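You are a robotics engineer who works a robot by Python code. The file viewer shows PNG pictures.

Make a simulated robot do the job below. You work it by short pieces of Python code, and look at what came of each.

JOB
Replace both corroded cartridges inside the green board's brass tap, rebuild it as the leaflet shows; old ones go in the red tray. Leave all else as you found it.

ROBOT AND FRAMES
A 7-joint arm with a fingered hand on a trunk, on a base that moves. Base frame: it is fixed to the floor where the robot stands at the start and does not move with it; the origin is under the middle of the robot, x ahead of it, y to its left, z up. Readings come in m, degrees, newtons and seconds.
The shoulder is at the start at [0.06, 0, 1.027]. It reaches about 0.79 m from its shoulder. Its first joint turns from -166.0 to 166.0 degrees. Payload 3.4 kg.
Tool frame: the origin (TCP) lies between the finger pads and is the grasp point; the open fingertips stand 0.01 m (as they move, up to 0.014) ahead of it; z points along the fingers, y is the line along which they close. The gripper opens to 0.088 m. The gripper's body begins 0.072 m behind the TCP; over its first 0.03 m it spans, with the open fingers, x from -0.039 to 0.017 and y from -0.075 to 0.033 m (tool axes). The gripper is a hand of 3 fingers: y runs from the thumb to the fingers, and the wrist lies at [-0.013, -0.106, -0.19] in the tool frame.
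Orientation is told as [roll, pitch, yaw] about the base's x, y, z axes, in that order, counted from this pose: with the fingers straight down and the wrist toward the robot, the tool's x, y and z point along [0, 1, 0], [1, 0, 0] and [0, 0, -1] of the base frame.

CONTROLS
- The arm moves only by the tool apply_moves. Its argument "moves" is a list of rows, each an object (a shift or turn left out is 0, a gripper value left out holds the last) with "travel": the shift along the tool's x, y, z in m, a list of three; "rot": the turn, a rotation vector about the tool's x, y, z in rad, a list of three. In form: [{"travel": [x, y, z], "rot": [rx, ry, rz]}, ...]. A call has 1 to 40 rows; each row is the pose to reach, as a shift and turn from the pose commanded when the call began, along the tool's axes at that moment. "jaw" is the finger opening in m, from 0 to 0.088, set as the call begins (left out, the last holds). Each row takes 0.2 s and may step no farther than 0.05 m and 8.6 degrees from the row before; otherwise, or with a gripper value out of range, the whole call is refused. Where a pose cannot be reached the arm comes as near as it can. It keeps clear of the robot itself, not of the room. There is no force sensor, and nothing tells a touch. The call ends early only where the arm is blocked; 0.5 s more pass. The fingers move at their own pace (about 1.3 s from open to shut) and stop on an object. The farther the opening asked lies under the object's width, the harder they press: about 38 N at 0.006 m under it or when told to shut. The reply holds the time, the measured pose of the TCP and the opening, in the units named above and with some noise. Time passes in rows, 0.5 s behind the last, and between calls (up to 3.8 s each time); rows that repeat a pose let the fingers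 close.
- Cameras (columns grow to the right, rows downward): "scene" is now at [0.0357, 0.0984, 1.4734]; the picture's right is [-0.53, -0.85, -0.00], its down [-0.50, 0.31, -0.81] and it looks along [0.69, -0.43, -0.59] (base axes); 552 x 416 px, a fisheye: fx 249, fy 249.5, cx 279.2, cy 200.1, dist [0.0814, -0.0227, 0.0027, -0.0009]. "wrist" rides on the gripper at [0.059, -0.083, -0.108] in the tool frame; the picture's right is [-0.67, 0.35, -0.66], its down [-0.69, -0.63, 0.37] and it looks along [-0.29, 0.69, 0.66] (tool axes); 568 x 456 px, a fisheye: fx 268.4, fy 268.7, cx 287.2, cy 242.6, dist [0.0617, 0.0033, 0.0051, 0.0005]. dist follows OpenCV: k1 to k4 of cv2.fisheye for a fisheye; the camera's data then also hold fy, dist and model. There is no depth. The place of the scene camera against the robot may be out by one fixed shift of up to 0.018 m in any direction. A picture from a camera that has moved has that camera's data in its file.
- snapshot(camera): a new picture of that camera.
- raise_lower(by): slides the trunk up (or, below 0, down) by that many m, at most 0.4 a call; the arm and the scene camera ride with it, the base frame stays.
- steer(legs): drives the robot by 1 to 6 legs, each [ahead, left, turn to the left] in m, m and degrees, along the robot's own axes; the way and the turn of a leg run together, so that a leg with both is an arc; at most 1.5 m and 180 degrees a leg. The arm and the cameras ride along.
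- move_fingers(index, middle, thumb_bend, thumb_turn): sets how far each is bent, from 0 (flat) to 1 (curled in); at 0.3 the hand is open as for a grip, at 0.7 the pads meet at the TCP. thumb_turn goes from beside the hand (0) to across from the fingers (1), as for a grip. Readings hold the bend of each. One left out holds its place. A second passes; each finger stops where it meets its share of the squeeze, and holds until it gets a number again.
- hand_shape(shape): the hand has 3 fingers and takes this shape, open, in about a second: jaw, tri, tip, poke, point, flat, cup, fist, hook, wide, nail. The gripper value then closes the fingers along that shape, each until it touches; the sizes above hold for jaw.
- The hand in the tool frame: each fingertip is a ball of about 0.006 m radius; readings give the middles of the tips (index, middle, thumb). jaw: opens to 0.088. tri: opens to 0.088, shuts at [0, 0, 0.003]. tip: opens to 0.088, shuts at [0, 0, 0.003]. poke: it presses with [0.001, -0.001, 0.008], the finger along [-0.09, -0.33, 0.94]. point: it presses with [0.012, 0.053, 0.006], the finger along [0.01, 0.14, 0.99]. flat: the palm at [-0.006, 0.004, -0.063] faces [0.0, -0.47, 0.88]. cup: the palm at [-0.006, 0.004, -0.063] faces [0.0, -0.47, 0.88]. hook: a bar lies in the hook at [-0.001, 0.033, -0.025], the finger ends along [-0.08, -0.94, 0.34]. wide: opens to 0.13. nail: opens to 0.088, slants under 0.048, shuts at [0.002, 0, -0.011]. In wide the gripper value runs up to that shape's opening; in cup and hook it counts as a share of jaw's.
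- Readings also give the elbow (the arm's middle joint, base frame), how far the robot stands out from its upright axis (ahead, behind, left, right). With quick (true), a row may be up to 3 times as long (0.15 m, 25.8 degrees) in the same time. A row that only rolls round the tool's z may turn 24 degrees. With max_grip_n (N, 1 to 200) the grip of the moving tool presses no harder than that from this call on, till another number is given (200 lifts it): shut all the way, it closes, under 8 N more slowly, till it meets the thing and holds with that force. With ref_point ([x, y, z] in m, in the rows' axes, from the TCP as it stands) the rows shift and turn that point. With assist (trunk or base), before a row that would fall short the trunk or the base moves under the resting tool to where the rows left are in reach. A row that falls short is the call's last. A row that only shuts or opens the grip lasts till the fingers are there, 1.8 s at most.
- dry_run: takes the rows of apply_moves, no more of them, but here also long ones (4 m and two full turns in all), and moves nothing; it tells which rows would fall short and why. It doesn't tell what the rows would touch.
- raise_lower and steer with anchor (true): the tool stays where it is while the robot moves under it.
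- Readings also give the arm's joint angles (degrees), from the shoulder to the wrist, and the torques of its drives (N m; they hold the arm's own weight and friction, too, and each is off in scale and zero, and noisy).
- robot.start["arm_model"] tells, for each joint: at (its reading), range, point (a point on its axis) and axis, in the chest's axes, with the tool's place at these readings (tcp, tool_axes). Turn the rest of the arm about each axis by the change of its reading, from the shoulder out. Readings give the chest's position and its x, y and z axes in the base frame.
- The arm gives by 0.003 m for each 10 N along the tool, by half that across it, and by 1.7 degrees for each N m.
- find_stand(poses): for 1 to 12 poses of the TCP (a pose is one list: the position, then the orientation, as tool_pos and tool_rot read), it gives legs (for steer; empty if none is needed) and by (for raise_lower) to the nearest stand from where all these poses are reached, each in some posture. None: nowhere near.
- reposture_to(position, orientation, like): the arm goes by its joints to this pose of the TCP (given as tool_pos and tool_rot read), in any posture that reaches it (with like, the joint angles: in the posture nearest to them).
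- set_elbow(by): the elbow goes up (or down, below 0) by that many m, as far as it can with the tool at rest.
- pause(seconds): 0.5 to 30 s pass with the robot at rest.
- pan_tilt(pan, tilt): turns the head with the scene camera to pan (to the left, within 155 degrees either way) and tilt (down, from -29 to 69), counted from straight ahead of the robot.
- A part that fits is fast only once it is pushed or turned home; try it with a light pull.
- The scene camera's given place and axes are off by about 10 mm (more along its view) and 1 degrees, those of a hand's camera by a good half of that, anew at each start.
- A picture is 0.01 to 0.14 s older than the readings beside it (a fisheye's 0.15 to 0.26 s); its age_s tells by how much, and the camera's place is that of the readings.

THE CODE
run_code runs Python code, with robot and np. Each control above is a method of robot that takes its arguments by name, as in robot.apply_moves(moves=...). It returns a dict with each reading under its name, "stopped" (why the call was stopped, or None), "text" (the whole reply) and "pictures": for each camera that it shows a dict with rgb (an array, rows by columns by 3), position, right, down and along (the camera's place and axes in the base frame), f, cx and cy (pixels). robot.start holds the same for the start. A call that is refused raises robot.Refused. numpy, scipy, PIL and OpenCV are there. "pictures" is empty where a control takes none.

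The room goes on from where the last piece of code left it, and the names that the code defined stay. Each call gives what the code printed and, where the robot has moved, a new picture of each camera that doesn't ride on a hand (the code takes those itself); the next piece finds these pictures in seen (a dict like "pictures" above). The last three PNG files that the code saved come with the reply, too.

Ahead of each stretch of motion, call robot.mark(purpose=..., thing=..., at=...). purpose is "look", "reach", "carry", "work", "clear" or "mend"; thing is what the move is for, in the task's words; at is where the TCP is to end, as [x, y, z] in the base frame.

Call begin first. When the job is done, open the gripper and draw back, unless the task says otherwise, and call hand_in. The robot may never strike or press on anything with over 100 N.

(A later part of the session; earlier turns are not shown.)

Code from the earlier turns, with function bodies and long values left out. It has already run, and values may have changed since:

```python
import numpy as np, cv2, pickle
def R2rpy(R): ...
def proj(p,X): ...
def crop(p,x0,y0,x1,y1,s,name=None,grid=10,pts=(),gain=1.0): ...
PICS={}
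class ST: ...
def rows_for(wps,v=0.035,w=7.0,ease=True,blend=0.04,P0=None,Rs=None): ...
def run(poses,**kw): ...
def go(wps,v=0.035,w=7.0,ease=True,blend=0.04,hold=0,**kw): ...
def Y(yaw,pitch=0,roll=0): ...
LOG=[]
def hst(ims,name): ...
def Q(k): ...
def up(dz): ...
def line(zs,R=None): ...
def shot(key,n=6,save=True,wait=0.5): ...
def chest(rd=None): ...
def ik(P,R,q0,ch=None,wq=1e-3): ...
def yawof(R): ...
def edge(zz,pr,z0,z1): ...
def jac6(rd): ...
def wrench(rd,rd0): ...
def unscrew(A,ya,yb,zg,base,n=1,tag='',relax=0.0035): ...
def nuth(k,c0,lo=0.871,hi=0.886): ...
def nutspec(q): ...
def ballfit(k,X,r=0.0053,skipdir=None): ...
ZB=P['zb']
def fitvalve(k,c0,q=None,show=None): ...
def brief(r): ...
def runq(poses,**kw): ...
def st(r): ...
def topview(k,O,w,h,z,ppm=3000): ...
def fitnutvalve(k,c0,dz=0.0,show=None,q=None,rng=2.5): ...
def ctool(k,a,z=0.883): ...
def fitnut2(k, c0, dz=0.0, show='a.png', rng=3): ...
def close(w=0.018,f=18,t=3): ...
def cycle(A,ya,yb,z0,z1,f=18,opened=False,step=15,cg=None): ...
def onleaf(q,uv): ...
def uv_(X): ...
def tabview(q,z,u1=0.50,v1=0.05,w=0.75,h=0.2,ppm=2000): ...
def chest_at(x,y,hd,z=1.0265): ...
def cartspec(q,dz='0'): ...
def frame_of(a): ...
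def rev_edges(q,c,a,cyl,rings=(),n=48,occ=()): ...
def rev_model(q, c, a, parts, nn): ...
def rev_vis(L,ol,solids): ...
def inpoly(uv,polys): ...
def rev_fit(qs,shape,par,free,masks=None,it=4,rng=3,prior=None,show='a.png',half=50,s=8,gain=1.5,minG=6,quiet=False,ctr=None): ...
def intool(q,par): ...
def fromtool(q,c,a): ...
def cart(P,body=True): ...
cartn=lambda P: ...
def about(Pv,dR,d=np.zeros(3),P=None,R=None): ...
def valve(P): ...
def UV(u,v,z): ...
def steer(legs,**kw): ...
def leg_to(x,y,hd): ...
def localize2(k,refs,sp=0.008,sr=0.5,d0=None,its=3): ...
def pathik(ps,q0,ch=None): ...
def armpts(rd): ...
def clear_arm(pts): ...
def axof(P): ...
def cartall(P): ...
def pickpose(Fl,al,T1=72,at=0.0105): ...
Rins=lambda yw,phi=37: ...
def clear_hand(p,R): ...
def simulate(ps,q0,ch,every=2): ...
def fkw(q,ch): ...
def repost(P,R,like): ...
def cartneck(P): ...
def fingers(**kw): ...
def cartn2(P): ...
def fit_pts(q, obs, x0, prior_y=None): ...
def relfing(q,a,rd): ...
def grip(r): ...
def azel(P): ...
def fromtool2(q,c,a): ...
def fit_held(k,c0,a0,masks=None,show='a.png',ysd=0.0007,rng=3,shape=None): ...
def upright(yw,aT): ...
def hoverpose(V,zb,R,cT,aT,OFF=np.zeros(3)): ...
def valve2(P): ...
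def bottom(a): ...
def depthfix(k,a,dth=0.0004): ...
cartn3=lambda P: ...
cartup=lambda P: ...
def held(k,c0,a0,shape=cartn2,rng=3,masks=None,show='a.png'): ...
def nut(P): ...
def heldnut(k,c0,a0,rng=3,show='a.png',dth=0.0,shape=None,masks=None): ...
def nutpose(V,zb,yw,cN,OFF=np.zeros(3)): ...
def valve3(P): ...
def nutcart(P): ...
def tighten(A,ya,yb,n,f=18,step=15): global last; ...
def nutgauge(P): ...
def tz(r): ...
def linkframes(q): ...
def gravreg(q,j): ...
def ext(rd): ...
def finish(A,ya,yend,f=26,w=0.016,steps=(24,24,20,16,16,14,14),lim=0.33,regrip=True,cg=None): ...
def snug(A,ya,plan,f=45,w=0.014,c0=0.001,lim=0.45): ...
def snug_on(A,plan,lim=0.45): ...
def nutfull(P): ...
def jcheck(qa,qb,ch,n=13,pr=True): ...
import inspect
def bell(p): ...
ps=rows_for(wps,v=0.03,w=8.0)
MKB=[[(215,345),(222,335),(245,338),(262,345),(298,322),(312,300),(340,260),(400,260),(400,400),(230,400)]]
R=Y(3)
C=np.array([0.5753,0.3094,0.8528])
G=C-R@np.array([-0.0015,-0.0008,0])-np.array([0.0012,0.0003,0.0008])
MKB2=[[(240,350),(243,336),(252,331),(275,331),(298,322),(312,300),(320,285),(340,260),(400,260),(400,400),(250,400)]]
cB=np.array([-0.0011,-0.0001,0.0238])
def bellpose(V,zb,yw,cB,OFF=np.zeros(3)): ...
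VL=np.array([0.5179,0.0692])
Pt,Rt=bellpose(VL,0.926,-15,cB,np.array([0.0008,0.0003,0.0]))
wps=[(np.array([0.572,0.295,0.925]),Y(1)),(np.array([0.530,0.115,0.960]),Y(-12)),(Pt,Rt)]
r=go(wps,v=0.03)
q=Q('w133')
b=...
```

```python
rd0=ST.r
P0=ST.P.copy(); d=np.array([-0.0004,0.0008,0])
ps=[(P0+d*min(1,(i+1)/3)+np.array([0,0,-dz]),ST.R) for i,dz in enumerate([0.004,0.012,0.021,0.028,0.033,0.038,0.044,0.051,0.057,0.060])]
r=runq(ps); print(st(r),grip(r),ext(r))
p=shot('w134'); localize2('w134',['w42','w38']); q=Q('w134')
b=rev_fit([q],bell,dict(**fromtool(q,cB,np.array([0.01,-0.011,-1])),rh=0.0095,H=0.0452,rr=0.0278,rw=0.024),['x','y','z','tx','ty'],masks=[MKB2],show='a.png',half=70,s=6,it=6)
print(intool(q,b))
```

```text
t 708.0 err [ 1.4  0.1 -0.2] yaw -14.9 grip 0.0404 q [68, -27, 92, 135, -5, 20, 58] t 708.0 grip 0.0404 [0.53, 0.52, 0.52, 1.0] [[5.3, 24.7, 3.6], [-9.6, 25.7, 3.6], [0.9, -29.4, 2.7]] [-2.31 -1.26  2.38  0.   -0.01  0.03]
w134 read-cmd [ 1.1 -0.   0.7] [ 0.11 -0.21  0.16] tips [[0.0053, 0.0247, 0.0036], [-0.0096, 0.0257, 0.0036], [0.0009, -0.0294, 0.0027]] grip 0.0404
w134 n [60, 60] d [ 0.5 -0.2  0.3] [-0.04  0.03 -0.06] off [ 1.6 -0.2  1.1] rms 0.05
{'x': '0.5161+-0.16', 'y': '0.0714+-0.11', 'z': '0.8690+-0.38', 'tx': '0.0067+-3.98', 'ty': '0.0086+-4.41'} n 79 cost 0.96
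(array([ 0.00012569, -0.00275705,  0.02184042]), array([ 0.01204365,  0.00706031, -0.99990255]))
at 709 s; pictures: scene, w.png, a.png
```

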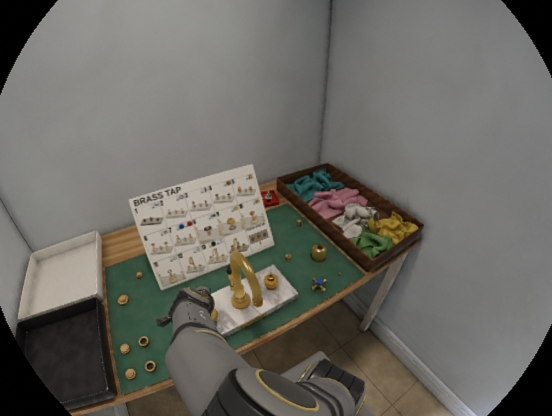

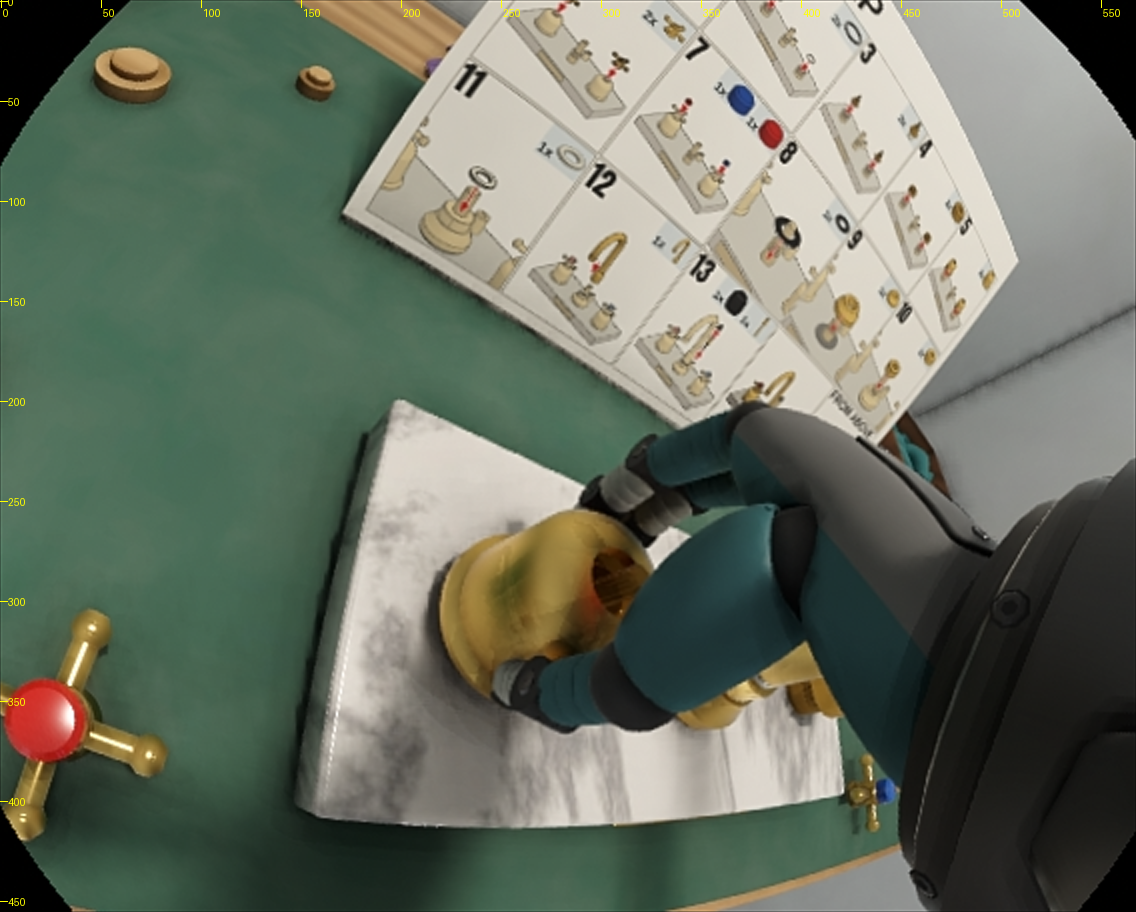

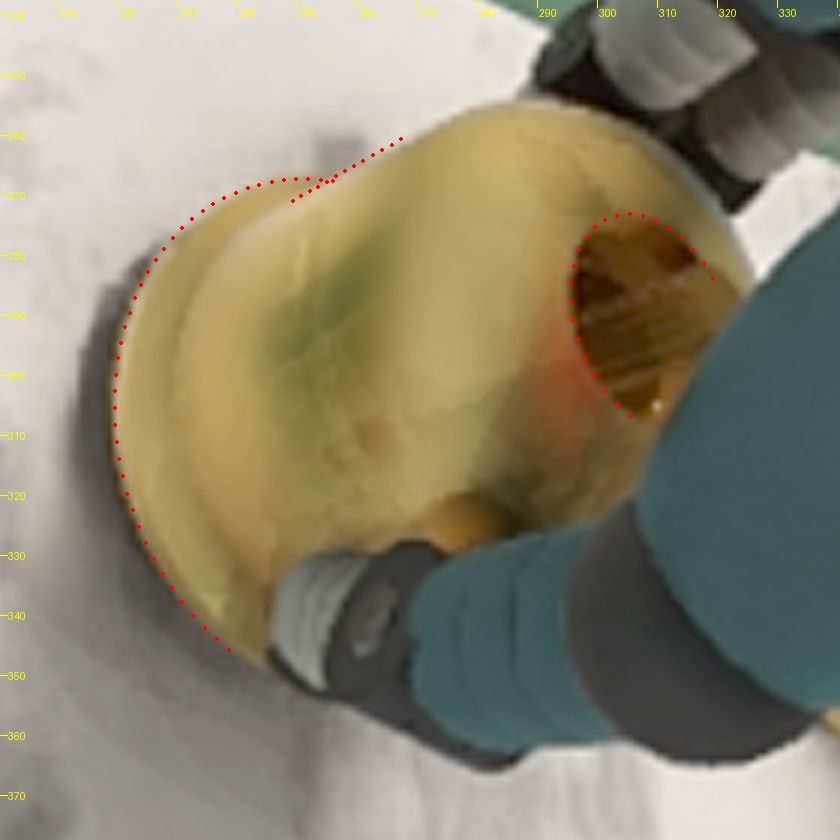

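```python
def bellh(p):
    return ([('c',p['rh'],p['H']),('c',0.0275,0.0015,-110,110)],[(0.0236,0.004,0.033)])
q=Q('w134')
for zz in (0.8670,):
    b=rev_fit([q],bell,dict(x=0.5175,y=0.070,z=zz,tx=0,ty=0,rh=0.0095,H=0.0452,rr=0.0282,rw=0.024),['x','y','rr','H'],masks=[MKB2],show=None,it=6)
stem=lambda p:([('s',0.0038,0.049,0.060)],[])
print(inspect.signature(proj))
pts=[proj(q,np.array([[*VL,z]]))[0] for z in (0.9038,0.908,0.912,0.919)]
ph=proj(q,np.array([[b['x'],b['y'],b['z']+b['H']]]))[0]; print(pts,ph)
crop(PICS['w134'],285,265,335,315,18,'a.png',grid=5,pts=pts+[ph],gain=2.0)
```

```text
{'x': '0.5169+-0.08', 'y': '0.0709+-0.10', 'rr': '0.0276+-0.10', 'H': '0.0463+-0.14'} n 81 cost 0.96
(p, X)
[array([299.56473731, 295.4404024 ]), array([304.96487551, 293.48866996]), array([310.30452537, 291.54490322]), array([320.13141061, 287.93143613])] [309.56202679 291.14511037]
at 709 s; pictures: a.png
```

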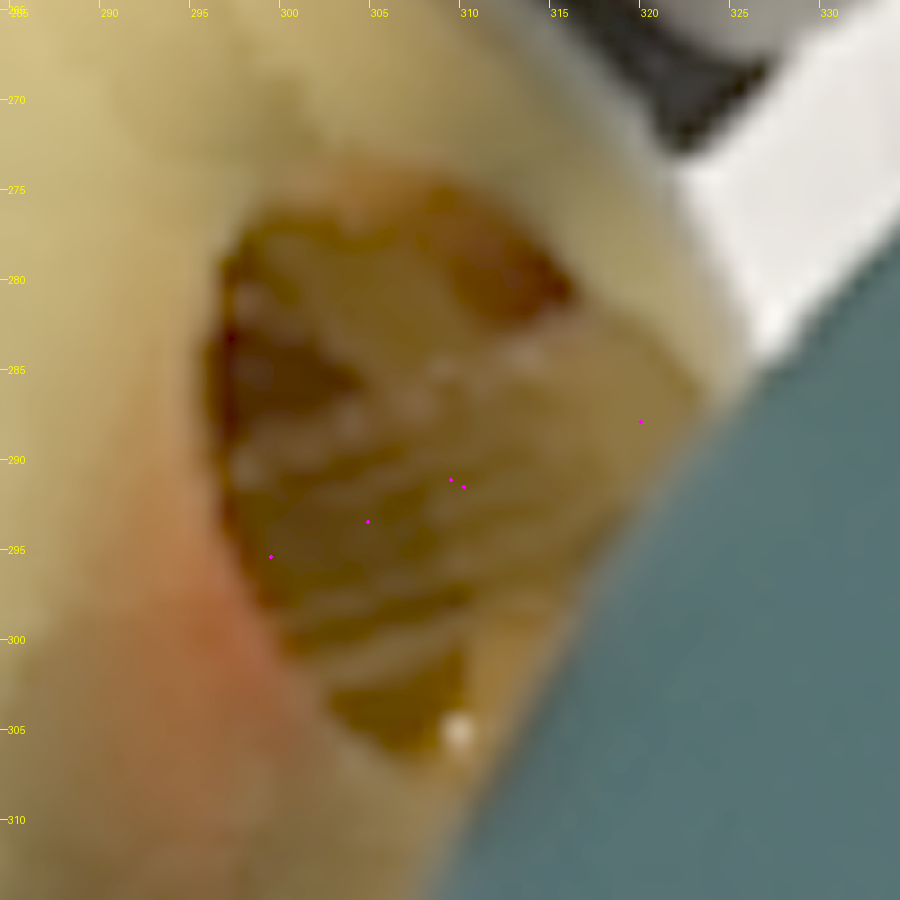

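```python
P0=ST.P.copy(); d=np.array([-0.0004,0.0,0])
ps=[(P0+d+np.array([0,0,-dz]),ST.R) for dz in [0.002,0.004,0.006,0.008,0.009]]
r=runq(ps); E=ext(r); print(st(r),grip(r),E,r['tool_pos'])
for i in range(2):
    if E[2]<5.5:
        r=runq(line([-0.0008,-0.0014])); E=ext(r); print(st(r),grip(r),E,r['tool_pos'])
p=shot('w135'); localize2('w135',['w42','w38']); q=Q('w135'); print(q['tP'],Q('w43')['tP'])
hst([crop(PICS['w135'],200,240,340,380,5,grid=10),crop(PICS['w43'],200,240,340,380,5,grid=10)],'a.png')
```

```text
t 709.8 err [2.8 1.4 0.8] yaw -14.9 grip 0.0403 q [70, -28, 95, 135, -5, 18, 58] t 709.8 grip 0.0403 [0.53, 0.52, 0.52, 1.0] [[5.3, 24.7, 3.6], [-9.6, 25.7, 3.6], [0.9, -29.4, 2.7]] [-0.86 -1.13  0.68  0.01 -0.01  0.04] [0.5195, 0.0721, 0.8816]
t 710.6 err [ 0.3 -0.3  2.1] yaw -14.9 grip 0.0401 q [71, -28, 95, 135, -5, 18, 58] t 710.6 grip 0.0401 [0.52, 0.52, 0.52, 1.0] [[5.3, 24.7, 3.6], [-9.6, 25.7, 3.6], [0.9, -29.4, 2.7]] [ 0.64 -1.7   2.24  0.01 -0.    0.01] [0.517, 0.0704, 0.8815]
t 711.3 err [-0.2 -0.8  2.4] yaw -14.9 grip 0.0401 q [71, -28, 95, 136, -4, 18, 58] t 711.3 grip 0.0401 [0.53, 0.52, 0.52, 1.0] [[5.3, 24.7, 3.6], [-9.6, 25.7, 3.6], [0.9, -29.4, 2.7]] [ 0.1  -0.83  2.14 -0.   -0.01 -0.01] [0.5165, 0.0699, 0.8804]
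w135 read-cmd [ 0.7 -0.8  2.3] [ 0.12 -0.14  0.13] tips [[0.0053, 0.0247, 0.0036], [-0.0096, 0.0257, 0.0036], [0.0009, -0.0294, 0.0027]] grip 0.0401
w135 n [60, 60] d [ 0.5 -0.1  0.4] [-0.01  0.01  0.02] off [ 1.3 -1.   2.7] rms 0.06
[0.51794501 0.06977709 0.88069919] [0.52884839 0.06858172 0.87987047]
at 712 s; pictures: scene, w.png, a.png
```

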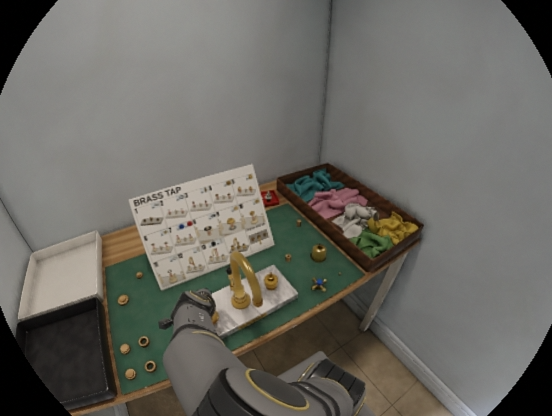

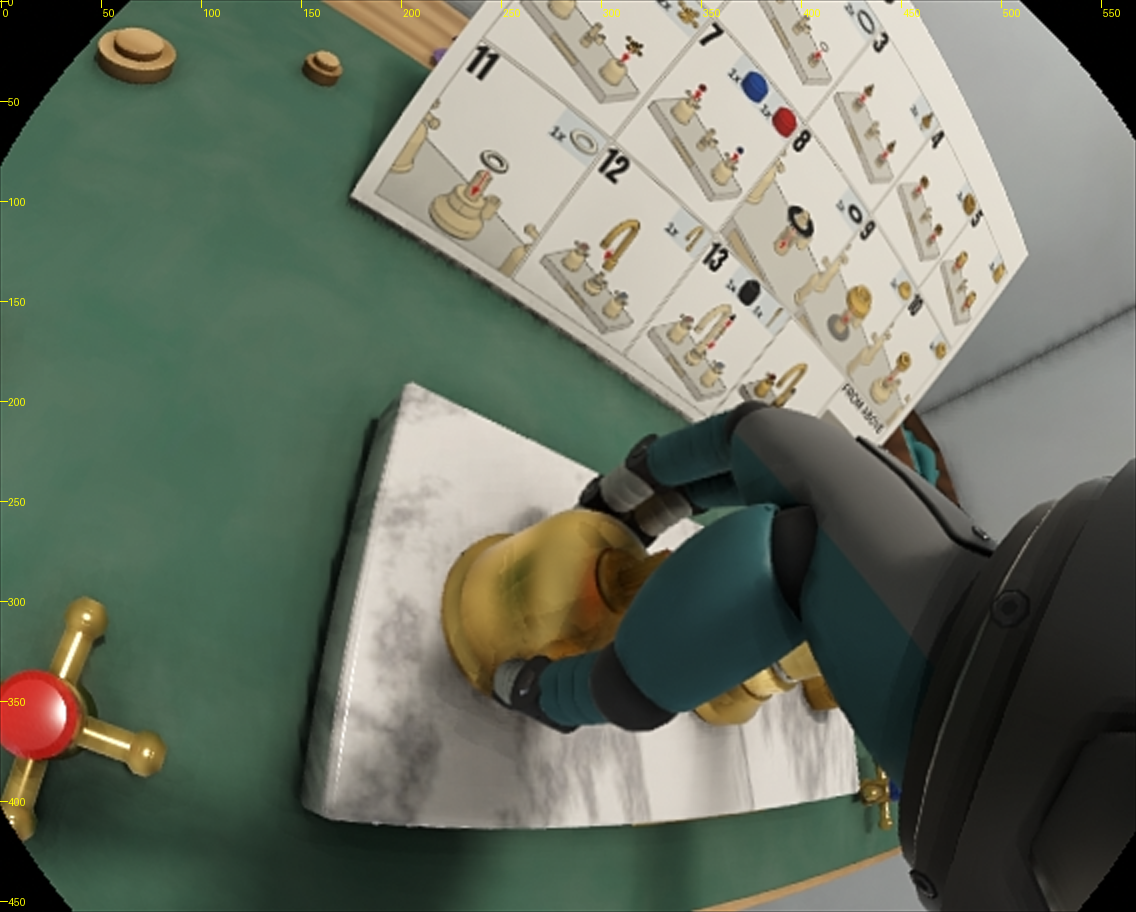

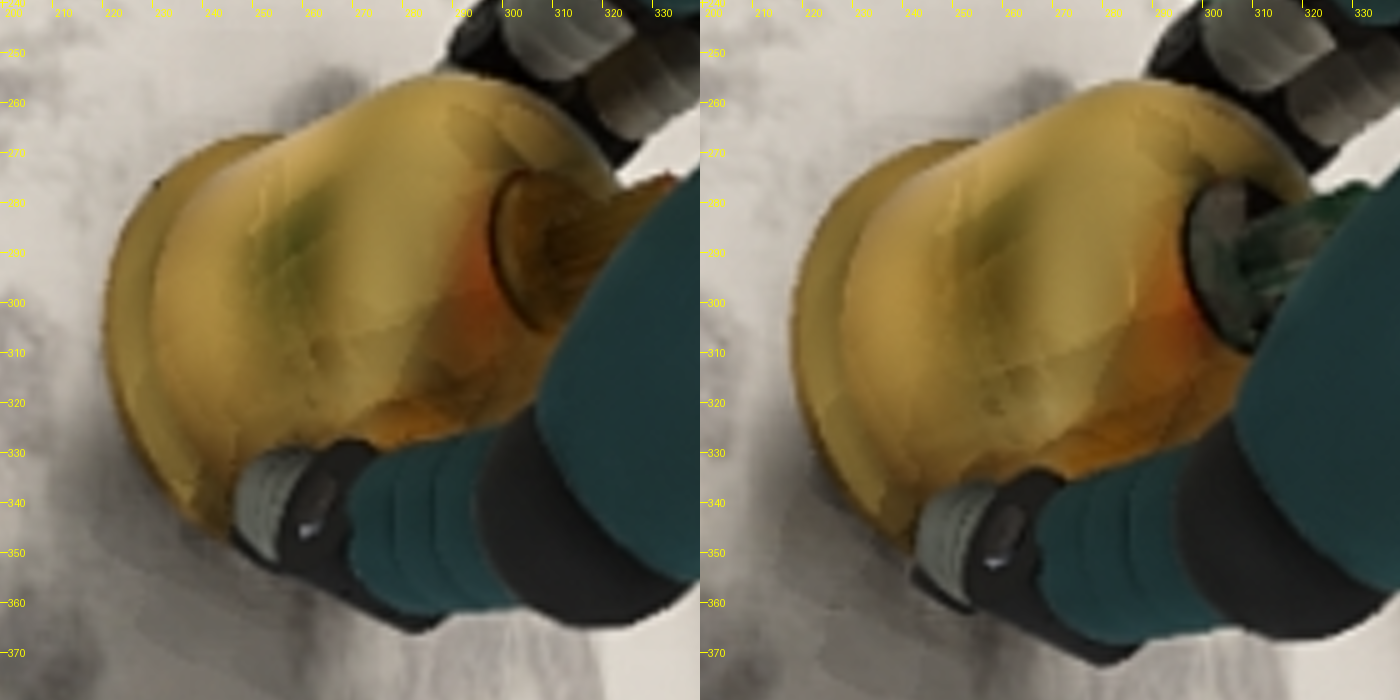

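```python
robot.mark(purpose='work',thing='left bell cover',at=[0.5167,0.0707,0.876])
r=runq(line([-0.0012,-0.0024,-0.0024])); E=ext(r); print(st(r),grip(r),E,r['tool_pos'])
if E[2]<8:
    r=runq(line([-0.001,-0.0018])); E=ext(r); print(st(r),grip(r),E,r['tool_pos'])
p=shot('w136',wait=0,save=False)
print(ST.P)
hst([crop(PICS['w136'],200,240,340,380,4,grid=10),crop(PICS['w43'],200,240,340,380,4,grid=10),crop(PICS['w44'],200,240,340,380,4,grid=10)],'a.png')
for i in (20,21,22,78,79,80,81,82): print(i,ext(LOG[i][2]),LOG[i][2]['tool_pos'],LOG[i][2]['fingertips'])
```

```text
t 712.6 err [ 0.3 -0.6  3.6] yaw -14.9 grip 0.0401 q [71, -28, 96, 136, -4, 18, 58] t 712.6 grip 0.0401 [0.53, 0.52, 0.53, 1.0] [[5.3, 24.7, 3.6], [-9.6, 25.7, 3.6], [0.9, -29.4, 2.7]] [-0.73 -2.1   9.59  0.01 -0.01  0.07] [0.517, 0.0701, 0.8792]
w136 read-cmd [-0.3 -0.5  4.5] [ 0.17 -0.2   0.16] tips [[0.0053, 0.0247, 0.0036], [-0.0096, 0.0257, 0.0036], [0.0009, -0.0294, 0.0027]] grip 0.0401
[0.51668129 0.07073664 0.8756    ]
20 [ 0.   -0.18 -0.64  0.   -0.01 -0.  ] [0.5568, -0.1301, 0.8788] [[0.0057, 0.0274, 0.0031], [-0.0099, 0.0264, 0.0029], [-0.0003, -0.0282, 0.0012]]
21 [ 0.94  0.02 -2.48  0.01 -0.    0.02] [0.5573, -0.1293, 0.888] [[0.0047, 0.0257, 0.0034], [-0.0101, 0.0259, 0.0024], [-0.0003, -0.0282, 0.0012]]
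22 [-0.32 -0.19 -0.19 -0.01  0.01 -0.02] [0.6222, -0.3357, 0.8516] [[0.0047, 0.0257, 0.0034], [-0.0095, 0.0268, 0.0022], [-0.0003, -0.0282, 0.0012]]
78 [-0.9   0.33  0.7   0.   -0.    0.01] [0.5283, 0.0683, 0.8785] [[0.0053, 0.0239, 0.0028], [-0.0088, 0.0242, 0.0033], [0.001, -0.0312, 0.0023]]
79 [-0.32 -0.17 -0.68 -0.01 -0.   -0.06] [0.5789, 0.3103, 0.8572] [[0.0048, 0.0229, 0.0035], [-0.0087, 0.0232, 0.0031], [0.001, -0.0312, 0.0023]]
80 [-0.85 -0.63  0.    0.   -0.01 -0.01] [0.5796, 0.31, 0.8521] [[0.0048, 0.0229, 0.0035], [-0.0087, 0.0232, 0.0031], [0.001, -0.0312, 0.0023]]
81 [-0.49 -0.42 -0.22  0.    0.01 -0.01] [0.5793, 0.3109, 0.8513] [[0.0048, 0.0229, 0.0035], [-0.0087, 0.0232, 0.0031], [0.001, -0.0312, 0.0023]]
82 [ 0.93 -0.53 -0.32  0.02  0.01  0.06] [0.5794, 0.3108, 0.8517] [[0.0048, 0.0229, 0.0035], [-0.0087, 0.0232, 0.0031], [0.001, -0.0312, 0.0023]]
at 713 s; pictures: scene, a.png
```

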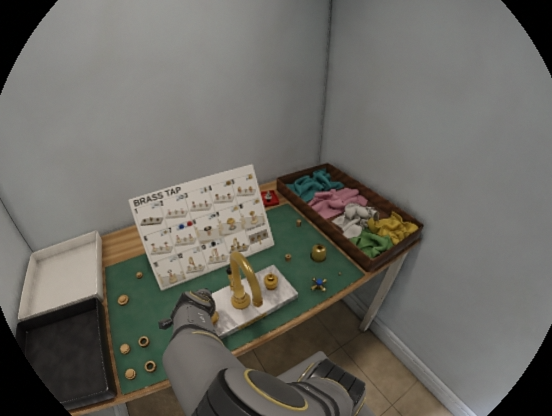

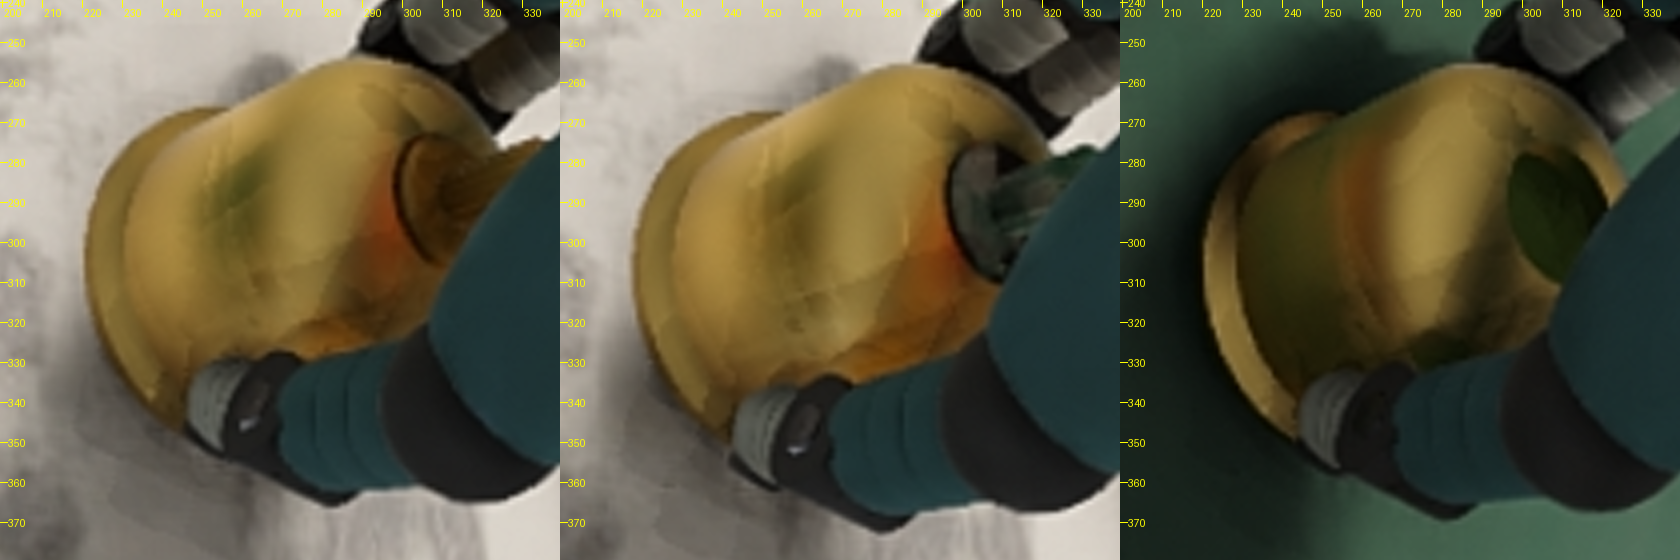

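```python
r=runq(line([0.003,0.0055,0.0070,0.0070])); E=ext(r); print(st(r),grip(r),E,r['tool_pos'])
p=shot('w137',wait=0,save=False); localize2('w137',['w42','w38']); print(Q('w137')['tP'])
hst([crop(PICS['w136'],200,240,340,380,5,grid=10),crop(PICS['w137'],200,240,340,380,5,grid=10)],'a.png')
```

```text
t 713.5 err [ 0.  -0.   2.1] yaw -14.9 grip 0.0398 q [70, -28, 94, 135, -5, 19, 58] t 713.5 grip 0.0398 [0.53, 0.52, 0.52, 1.0] [[5.3, 24.7, 3.6], [-9.6, 25.7, 3.6], [0.9, -29.4, 2.7]] [ 3.   -0.66 -3.82 -0.02  0.    0.01] [0.5167, 0.0707, 0.8847]
w137 read-cmd [-0.2 -0.2  2. ] [ 0.1  -0.11  0.19] tips [[0.0053, 0.0247, 0.0036], [-0.0096, 0.0257, 0.0036], [0.0009, -0.0294, 0.0027]] grip 0.0398
w137 n [60, 60] d [ 1.7 -0.6 -1.8] [-0.03  0.05 -0.1 ] off [ 1.6 -0.7  0.2] rms 0.09
[0.51825502 0.06999878 0.88281019]
at 713 s; pictures: scene, a.png
```

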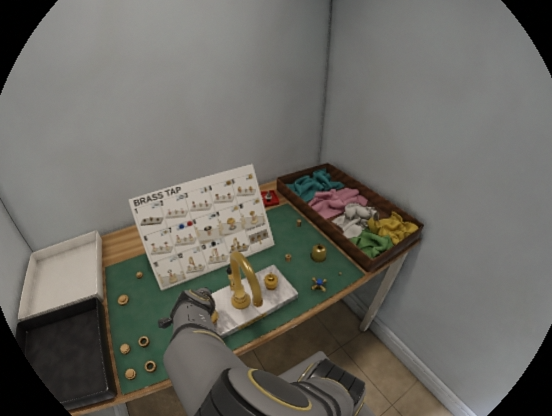

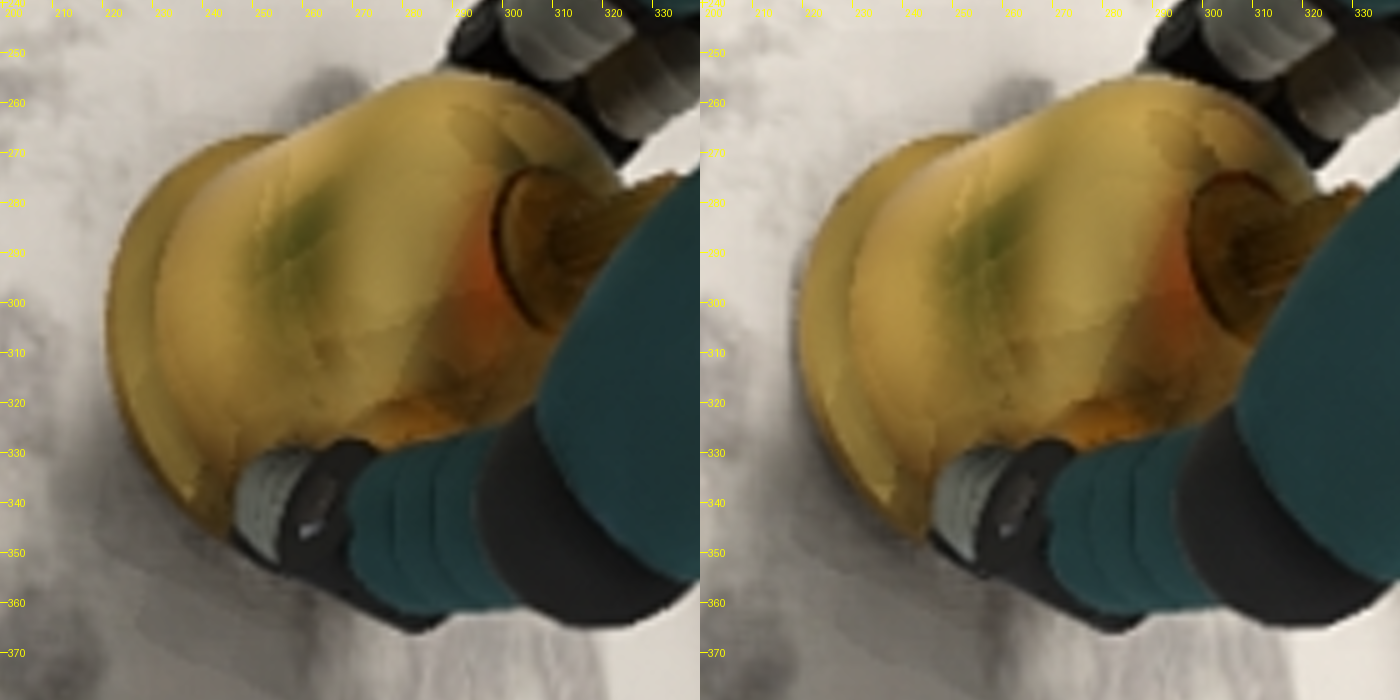

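```python
robot.mark(purpose='work',thing='left bell cover',at=[0.5167,0.0707,0.8762])
P0=ST.P.copy(); R=ST.R.copy()
zs=[0.888,0.900,0.915,0.930,0.941,0.945,0.941,0.932,0.923,0.916,0.909,0.901,0.893,0.888,0.8845,0.882,0.880,0.878,0.8765,0.8755,0.8755]
r=runq([(np.array([P0[0]+0.0002,P0[1],z]),R) for z in zs]); E=ext(r); print(st(r),grip(r),E,r['tool_pos'])
p=shot('w138',wait=0,save=False); localize2('w138',['w42','w38']); print(Q('w138')['tP'])
hst([crop(PICS[k],280,260,340,320,9,grid=10,gain=1.5) for k in ('w43','w136','w138')],'a.png')
```

```text
t 717.7 err [0.6 0.5 3.1] yaw -14.9 grip 0.0398 q [72, -28, 96, 135, -4, 18, 58] t 717.7 grip 0.0398 [0.53, 0.52, 0.52, 1.0] [[5.3, 24.7, 3.6], [-9.6, 25.7, 3.6], [0.9, -29.4, 2.7]] [-1.910e+00 -2.180e+00  1.109e+01  1.000e-02 -2.000e-02  1.000e-02] [0.5175, 0.0712, 0.8786]
w138 read-cmd [1.3 0.3 3.9] [ 0.16 -0.27  0.13] tips [[0.0053, 0.0247, 0.0036], [-0.0096, 0.0257, 0.0036], [0.0009, -0.0294, 0.0027]] grip 0.0398
w138 n [60, 60] d [ 0.6 -0.5  0.8] [-0.03  0.02 -0.04] off [ 1.8 -0.2  4.7] rms 0.07
[0.51868655 0.07052896 0.88023976]
at 718 s; pictures: scene, a.png
```

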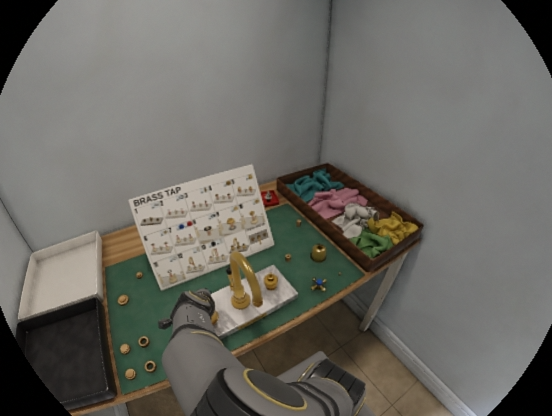

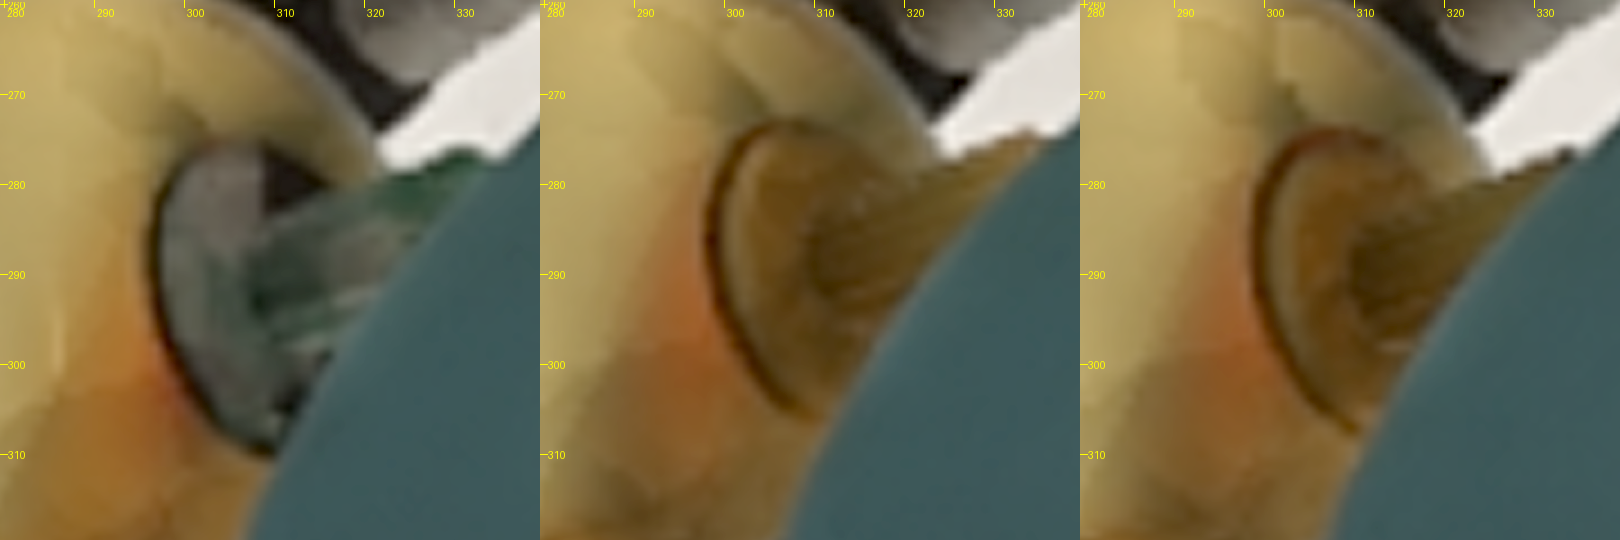

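```python
P0=ST.P.copy(); R=ST.R.copy()
res=[]
for i,z in enumerate([0.8798,0.8808]):
    r=runq([(np.array([P0[0],P0[1],z]),R)]*2); E=ext(r)
    k='w139%d'%i; p=shot(k,wait=0.5,save=False); localize2(k,['w42','w38']); print(z,E[:3],ext(ST.r)[:3],Q(k)['tP'])
    res.append(k)
    if ext(ST.r)[2]<-4.5 or Q(k)['tP'][2]>0.8813: break
hst([crop(PICS[k],280,260,340,320,9,grid=10,gain=1.5) for k in ['w138']+res],'a.png')
hst([crop(PICS[k],205,275,265,335,9,grid=10,gain=1.0) for k in ['w138']+res],'b.png')
```

```text
w1390 read-cmd [0.4 1.1 1.1] [ 0.12 -0.1   0.14] tips [[0.0053, 0.0247, 0.0036], [-0.0096, 0.0257, 0.0036], [-0.0004, -0.0293, 0.003]] grip 0.0399
w1390 n [60, 60] d [ 1.  -1.   0.3] [-0.04  0.   -0.  ] off [1.4 0.1 1.5] rms 0.07
0.8798 [ 2.96 -1.12 -4.47] [ 0.2  -1.07 -0.73] [0.5182655  0.07088568 0.88126202]
w1391 read-cmd [1.1 0.8 0.2] [ 0.16 -0.15  0.16] tips [[0.0051, 0.0259, 0.0033], [-0.0096, 0.0257, 0.0036], [0.0016, -0.0295, 0.0037]] grip 0.0395
w1391 n [60, 60] d [ 0.7 -0.6  1.3] [-0.06  0.01 -0.04] off [1.7 0.2 1.5] rms 0.1
0.8808 [ 2.46 -0.49 -5.49] [ 0.28 -0.59 -2.22] [0.51862685 0.07091128 0.8823191 ]
at 720 s; pictures: scene, a.png, b.png
```

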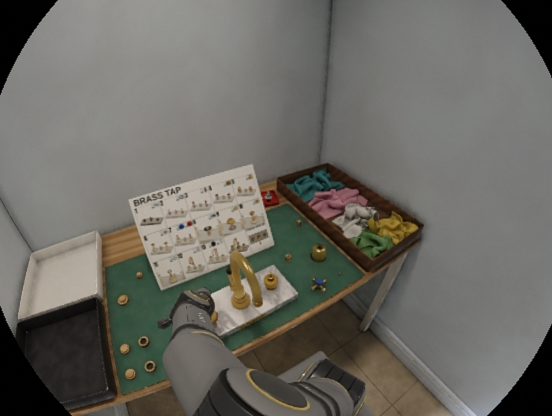

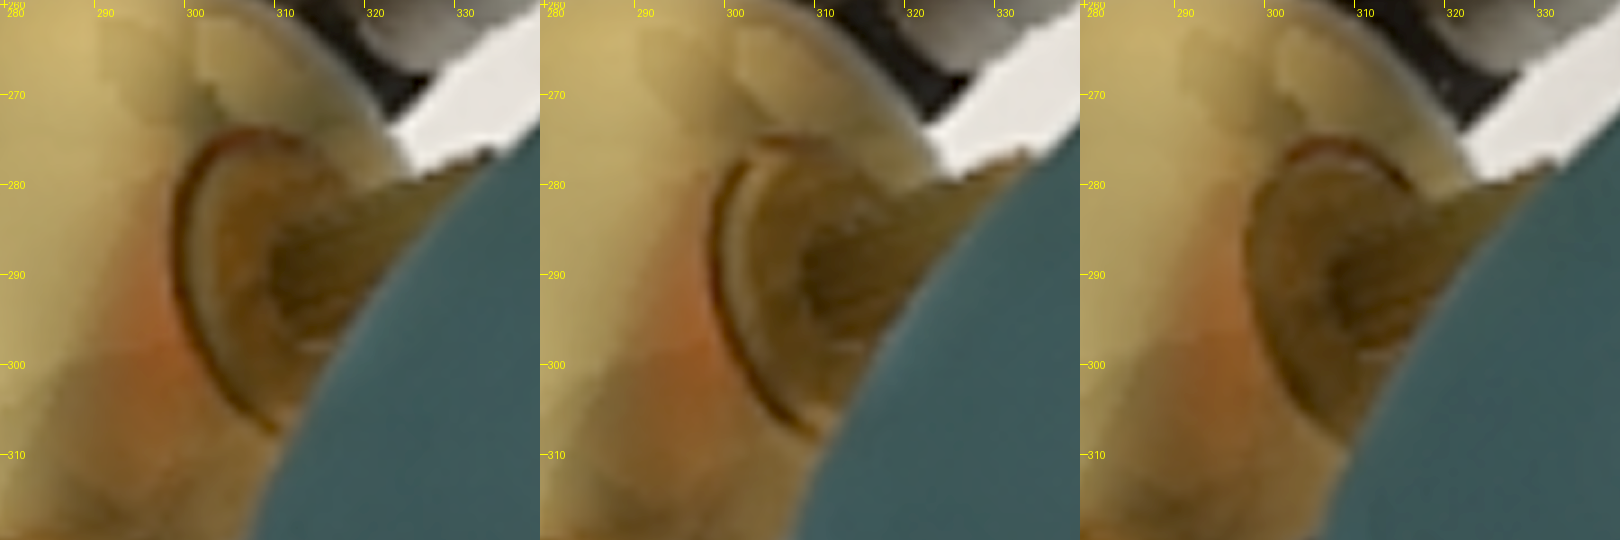

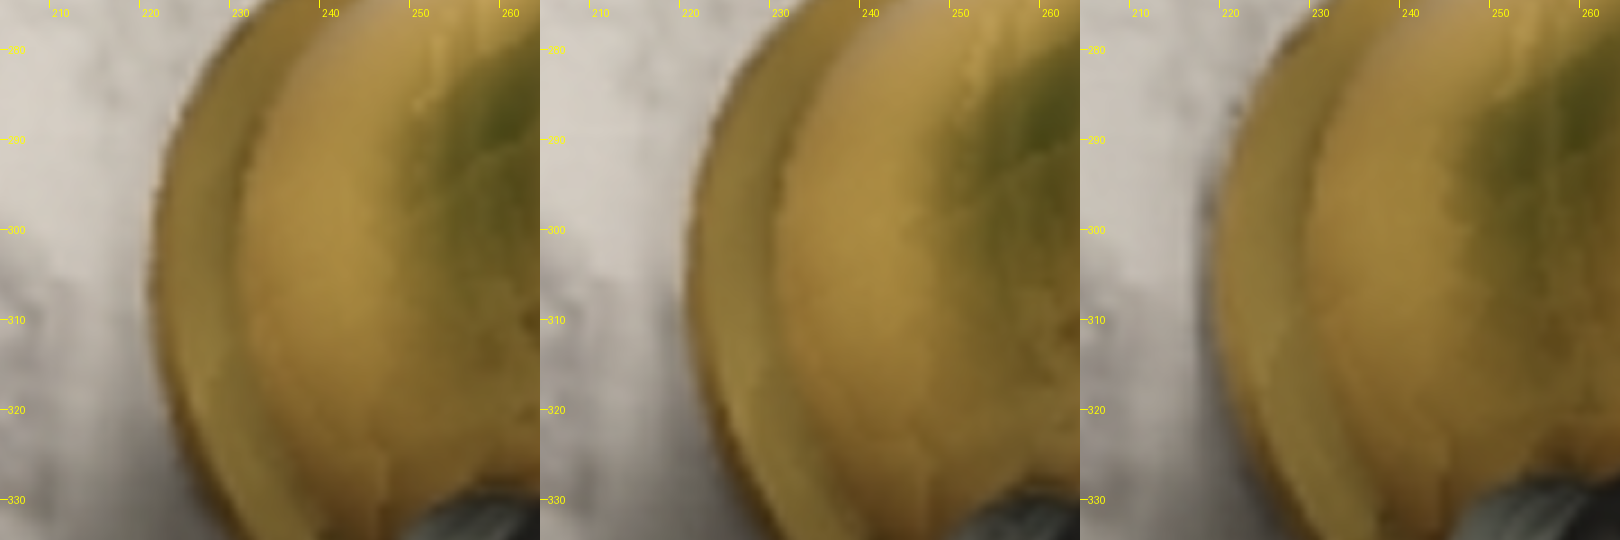

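```python
P0=ST.P.copy(); R=ST.R.copy()
r=runq([(np.array([P0[0],P0[1],z]),R) for z in (0.8790,0.8772,0.8765)]); print(st(r),ext(r))
for i,L in enumerate(LOG):
    if L[0][2]>0.99 or (i+1<len(LOG) and LOG[i+1][0][2]>0.99) or (i>0 and LOG[i-1][0][2]>0.99) or (i>0 and (L[0][1]+0.03)*(LOG[i-1][0][1]+0.03)<0)or (i+1<len(LOG) and (L[0][1]+0.03)*(LOG[i+1][0][1]+0.03)<0):
        rd=L[2]; print(i,rd['time_s'],np.round(L[0],4),np.round(R2rpy(L[1]),1),rd['grip_width'],np.round(rd['joint angles']).astype(int).tolist())
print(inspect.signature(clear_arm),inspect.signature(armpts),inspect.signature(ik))
```

```text
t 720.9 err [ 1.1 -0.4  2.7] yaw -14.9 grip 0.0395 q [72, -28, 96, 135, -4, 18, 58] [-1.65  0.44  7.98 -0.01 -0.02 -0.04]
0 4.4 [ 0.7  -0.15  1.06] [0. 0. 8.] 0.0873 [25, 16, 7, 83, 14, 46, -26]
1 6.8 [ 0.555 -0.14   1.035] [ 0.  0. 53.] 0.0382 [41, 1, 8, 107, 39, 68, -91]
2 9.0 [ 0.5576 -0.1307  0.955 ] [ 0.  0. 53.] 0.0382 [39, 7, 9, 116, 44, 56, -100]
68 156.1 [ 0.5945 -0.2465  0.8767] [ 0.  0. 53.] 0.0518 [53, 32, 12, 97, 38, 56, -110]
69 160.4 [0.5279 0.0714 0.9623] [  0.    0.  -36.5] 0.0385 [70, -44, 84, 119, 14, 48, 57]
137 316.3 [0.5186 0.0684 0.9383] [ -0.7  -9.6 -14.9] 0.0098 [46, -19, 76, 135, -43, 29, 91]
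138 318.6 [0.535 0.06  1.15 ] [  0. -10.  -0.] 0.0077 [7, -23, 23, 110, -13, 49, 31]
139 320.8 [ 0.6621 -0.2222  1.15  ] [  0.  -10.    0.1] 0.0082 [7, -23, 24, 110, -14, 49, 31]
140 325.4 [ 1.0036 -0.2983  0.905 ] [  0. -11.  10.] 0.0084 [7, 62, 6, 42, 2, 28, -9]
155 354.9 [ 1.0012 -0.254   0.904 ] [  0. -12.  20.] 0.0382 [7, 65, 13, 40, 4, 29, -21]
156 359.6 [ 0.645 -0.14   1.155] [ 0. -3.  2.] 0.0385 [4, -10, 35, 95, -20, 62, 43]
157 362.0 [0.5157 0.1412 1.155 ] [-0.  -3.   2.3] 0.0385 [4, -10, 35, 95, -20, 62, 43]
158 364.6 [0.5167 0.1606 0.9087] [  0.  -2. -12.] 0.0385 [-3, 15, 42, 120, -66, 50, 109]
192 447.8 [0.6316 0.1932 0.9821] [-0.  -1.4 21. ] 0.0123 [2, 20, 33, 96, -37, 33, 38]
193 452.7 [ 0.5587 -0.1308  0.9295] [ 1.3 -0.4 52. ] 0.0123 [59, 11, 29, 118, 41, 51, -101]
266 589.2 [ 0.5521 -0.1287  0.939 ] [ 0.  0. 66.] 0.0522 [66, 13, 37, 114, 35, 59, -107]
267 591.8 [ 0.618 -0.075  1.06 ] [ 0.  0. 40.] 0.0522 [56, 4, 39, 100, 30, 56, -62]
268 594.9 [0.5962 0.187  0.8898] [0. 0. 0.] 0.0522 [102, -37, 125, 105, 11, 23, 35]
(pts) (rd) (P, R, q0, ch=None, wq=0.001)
at 721 s; pictures: scene
```

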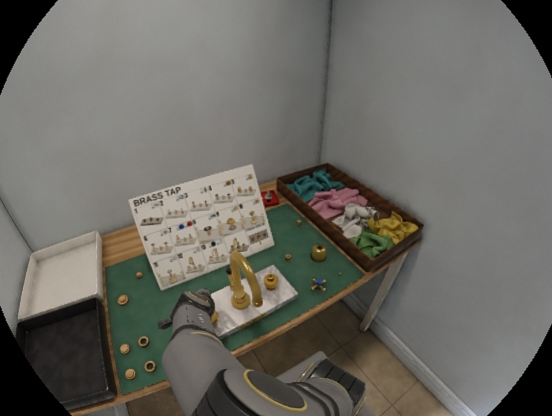

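```python
P0=ST.P.copy()
wps=[(np.array([P0[0]+0.001,P0[1],0.945]),Y(-15)),(np.array([0.575,0.085,1.02]),Y(3)),(np.array([0.625,0.04,1.06]),Y(22)),(np.array([0.62,-0.085,1.06]),Y(42)),(np.array([0.622,-0.25,1.0]),Y(53)),(np.array([0.6225,-0.3346,0.905]),Y(53))]
ps=rows_for(wps,v=0.035,w=7.0); print(len(ps))
sim=simulate(ps,ST.r['joint angles'],chest(ST.r),every=1)
print(len(sim))
for (p_,R_),s in zip(ps,sim[-len(ps):]):
    print(np.round(p_,3),round(yawof(R_)),np.round(s[0]).astype(int).tolist(),round(float(s[1]),4),np.round(clear_hand(p_,R_),3),np.round(clear_arm(s[2]),3))
```

```text
22
0 [0.517 0.071 0.89 ] [ 68 -27  92 135  -5  20  58] e 0.0 arm-spout 0.125 hand spout/table [0.056 0.09 ] wrist [0.41 0.09 1.08]
1 [0.517 0.071 0.917] [ 60 -26  83 133  -5  25  55] e 0.0 arm-spout 0.122 hand spout/table [0.057 0.117] wrist [0.41 0.09 1.11]
2 [0.523 0.072 0.949] [ 54 -25  74 130  -5  31  51] e 0.0 arm-spout 0.118 hand spout/table [0.059 0.149] wrist [0.42 0.09 1.14]
3 [0.541 0.077 0.976] [ 51 -20  69 125  -6  32  43] e 0.0 arm-spout 0.116 hand spout/table [0.074 0.176] wrist [0.43 0.08 1.17]
4 [0.562 0.082 1.002] [ 50 -14  67 119  -8  34  34] e 0.0 arm-spout 0.123 hand spout/table [0.078 0.203] wrist [0.46 0.07 1.19]
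5 [0.581 0.079 1.024] [ 49  -9  63 114  -6  35  24] e 0.0 arm-spout 0.127 hand spout/table [0.072 0.225] wrist [0.48 0.06 1.21]
6 [0.599 0.064 1.039] [ 48  -5  58 110   0  36   8] e 0.0 arm-spout 0.127 hand spout/table [0.063 0.239] wrist [0.5  0.03 1.23]
7 [0.616 0.047 1.053] [ 49  -1  56 105   5  39  -6] e 0.0 arm-spout 0.133 hand spout/table [0.072 0.253] wrist [0.52 0.   1.24]
8 [0.624 0.023 1.06 ] [ 52   1  54 102  13  42 -22] e 0.0 arm-spout 0.136 hand spout/table [0.079 0.26 ] wrist [ 0.53 -0.03  1.25]
9 [ 0.623 -0.011  1.06 ] [ 56   1  51 102  22  46 -39] e 0.0 arm-spout 0.137 hand spout/table [0.065 0.261] wrist [ 0.54 -0.07  1.25]
10 [ 0.622 -0.044  1.06 ] [ 60   3  48 101  27  50 -51] e 0.0 arm-spout 0.148 hand spout/table [0.066 0.261] wrist [ 0.54 -0.12  1.25]
11 [ 0.62  -0.078  1.059] [ 63   6  47  98  28  56 -61] e 0.0 arm-spout 0.167 hand spout/table [0.085 0.259] wrist [ 0.55 -0.16  1.25]
12 [ 0.62  -0.11   1.051] [ 66  10  46  96  28  58 -68] e 0.0 arm-spout 0.184 hand spout/table [0.094 0.251] wrist [ 0.55 -0.19  1.24]
13 [ 0.621 -0.142  1.039] [ 67  14  44  94  26  60 -73] e 0.0 arm-spout 0.203 hand spout/table [0.113 0.24 ] wrist [ 0.56 -0.23  1.23]
14 [ 0.621 -0.173  1.028] [ 69  19  43  91  24  62 -77] e 0.0 arm-spout 0.226 hand spout/table [0.139 0.228] wrist [ 0.56 -0.26  1.22]
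15 [ 0.621 -0.205  1.016] [ 70  24  41  87  22  65 -81] e 0.0 arm-spout 0.239 hand spout/table [0.164 0.217] wrist [ 0.56 -0.29  1.21]
16 [ 0.622 -0.236  1.004] [ 70  29  40  82  20  68 -85] e 0.0 arm-spout 0.238 hand spout/table [0.187 0.205] wrist [ 0.57 -0.33  1.19]
17 [ 0.622 -0.263  0.985] [ 70  34  38  79  18  69 -88] e 0.0 arm-spout 0.236 hand spout/table [0.209 0.186] wrist [ 0.57 -0.36  1.18]
18 [ 0.622 -0.285  0.96 ] [ 70  38  37  77  16  68 -91] e 0.0 arm-spout 0.236 hand spout/table [0.228 0.161] wrist [ 0.57 -0.38  1.15]
19 [ 0.622 -0.308  0.935] [ 70  43  35  73  15  68 -93] e 0.0 arm-spout 0.234 hand spout/table [0.249 0.136] wrist [ 0.57 -0.4   1.12]
20 [ 0.622 -0.326  0.915] [ 70  47  34  70  14  69 -95] e 0.0 arm-spout 0.233 hand spout/table [0.265 0.116] wrist [ 0.57 -0.42  1.1 ]
21 [ 0.622 -0.335  0.905] [ 70  49  34  68  13  69 -96] e 0.0 arm-spout 0.233 hand spout/table [0.274 0.106] wrist [ 0.57 -0.43  1.09]
21 [ 0.622 -0.335  0.905] [ 70  49  34  68  13  69 -96] e 0.0 arm-spout 0.233 hand spout/table [0.274 0.106] wrist [ 0.57 -0.43  1.09]
22
[0.517 0.071 0.89 ] -15 [68, -27, 92, 135, -5, 20, 58] 0.0004 [0.056 0.09 ] [0.249 0.274 0.139 0.125]
[0.517 0.071 0.917] -15 [60, -26, 83, 133, -5, 25, 55] 0.0011 [0.057 0.117] [0.249 0.283 0.144 0.122]
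[0.523 0.072 0.949] -14 [54, -25, 74, 130, -5, 31, 51] 0.001 [0.059 0.149] [0.249 0.291 0.151 0.118]
[0.541 0.077 0.976] -8 [51, -20, 69, 125, -6, 32, 43] 0.0009 [0.074 0.176] [0.249 0.287 0.154 0.116]
[0.562 0.082 1.002] -1 [50, -14, 67, 119, -8, 34, 34] 0.0008 [0.078 0.203] [0.249 0.281 0.161 0.123]
[0.581 0.079 1.024] 5 [49, -9, 63, 114, -6, 35, 24] 0.0013 [0.072 0.225] [0.249 0.274 0.165 0.127]
[0.599 0.064 1.039] 12 [48, -5, 58, 110, 0, 36, 8] 0.0023 [0.063 0.239] [0.248 0.268 0.164 0.127]
[0.616 0.047 1.053] 19 [49, -1, 56, 105, 5, 39, -6] 0.0018 [0.072 0.253] [0.247 0.262 0.17  0.133]
[0.624 0.023 1.06 ] 25 [52, 1, 54, 102, 13, 42, -22] 0.0022 [0.079 0.26 ] [0.246 0.26  0.175 0.136]
[ 0.623 -0.011  1.06 ] 30 [56, 1, 51, 102, 22, 46, -39] 0.0023 [0.065 0.261] [0.246 0.262 0.18  0.137]
[ 0.622 -0.044  1.06 ] 36 [60, 3, 48, 101, 27, 50, -51] 0.0013 [0.066 0.261] [0.245 0.263 0.193 0.148]
[ 0.62  -0.078  1.059] 41 [63, 6, 47, 98, 28, 56, -61] 0.0007 [0.085 0.259] [0.244 0.265 0.211 0.167]
[ 0.62  -0.11   1.051] 44 [66, 10, 46, 96, 28, 58, -68] 0.0004 [0.094 0.251] [0.243 0.267 0.225 0.184]
[ 0.621 -0.142  1.039] 46 [67, 14, 44, 94, 26, 60, -73] 0.0003 [0.113 0.24 ] [0.242 0.269 0.238 0.203]
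[ 0.621 -0.173  1.028] 48 [69, 19, 43, 91, 24, 62, -77] 0.0004 [0.139 0.228] [0.241 0.274 0.253 0.226]
[ 0.621 -0.205  1.016] 50 [70, 24, 41, 87, 22, 65, -81] 0.0005 [0.164 0.217] [0.239 0.28  0.269 0.252]
[ 0.622 -0.236  1.004] 52 [70, 29, 40, 82, 20, 68, -85] 0.0006 [0.187 0.205] [0.238 0.285 0.283 0.279]
[ 0.622 -0.263  0.985] 53 [70, 34, 38, 79, 18, 69, -88] 0.0004 [0.209 0.186] [0.236 0.287 0.292 0.301]
[ 0.622 -0.285  0.96 ] 53 [70, 38, 37, 77, 16, 68, -91] 0.0003 [0.228 0.161] [0.236 0.288 0.297 0.32 ]
[ 0.622 -0.308  0.935] 53 [70, 43, 35, 73, 15, 68, -93] 0.0004 [0.249 0.136] [0.234 0.287 0.302 0.341]
[ 0.622 -0.326  0.915] 53 [70, 47, 34, 70, 14, 69, -95] 0.0004 [0.265 0.116] [0.233 0.286 0.307 0.358]
[ 0.622 -0.335  0.905] 53 [70, 49, 34, 68, 13, 69, -96] 0.0002 [0.274 0.106] [0.233 0.285 0.31  0.367]
at 721 s; pictures: none, as the robot has not moved
```

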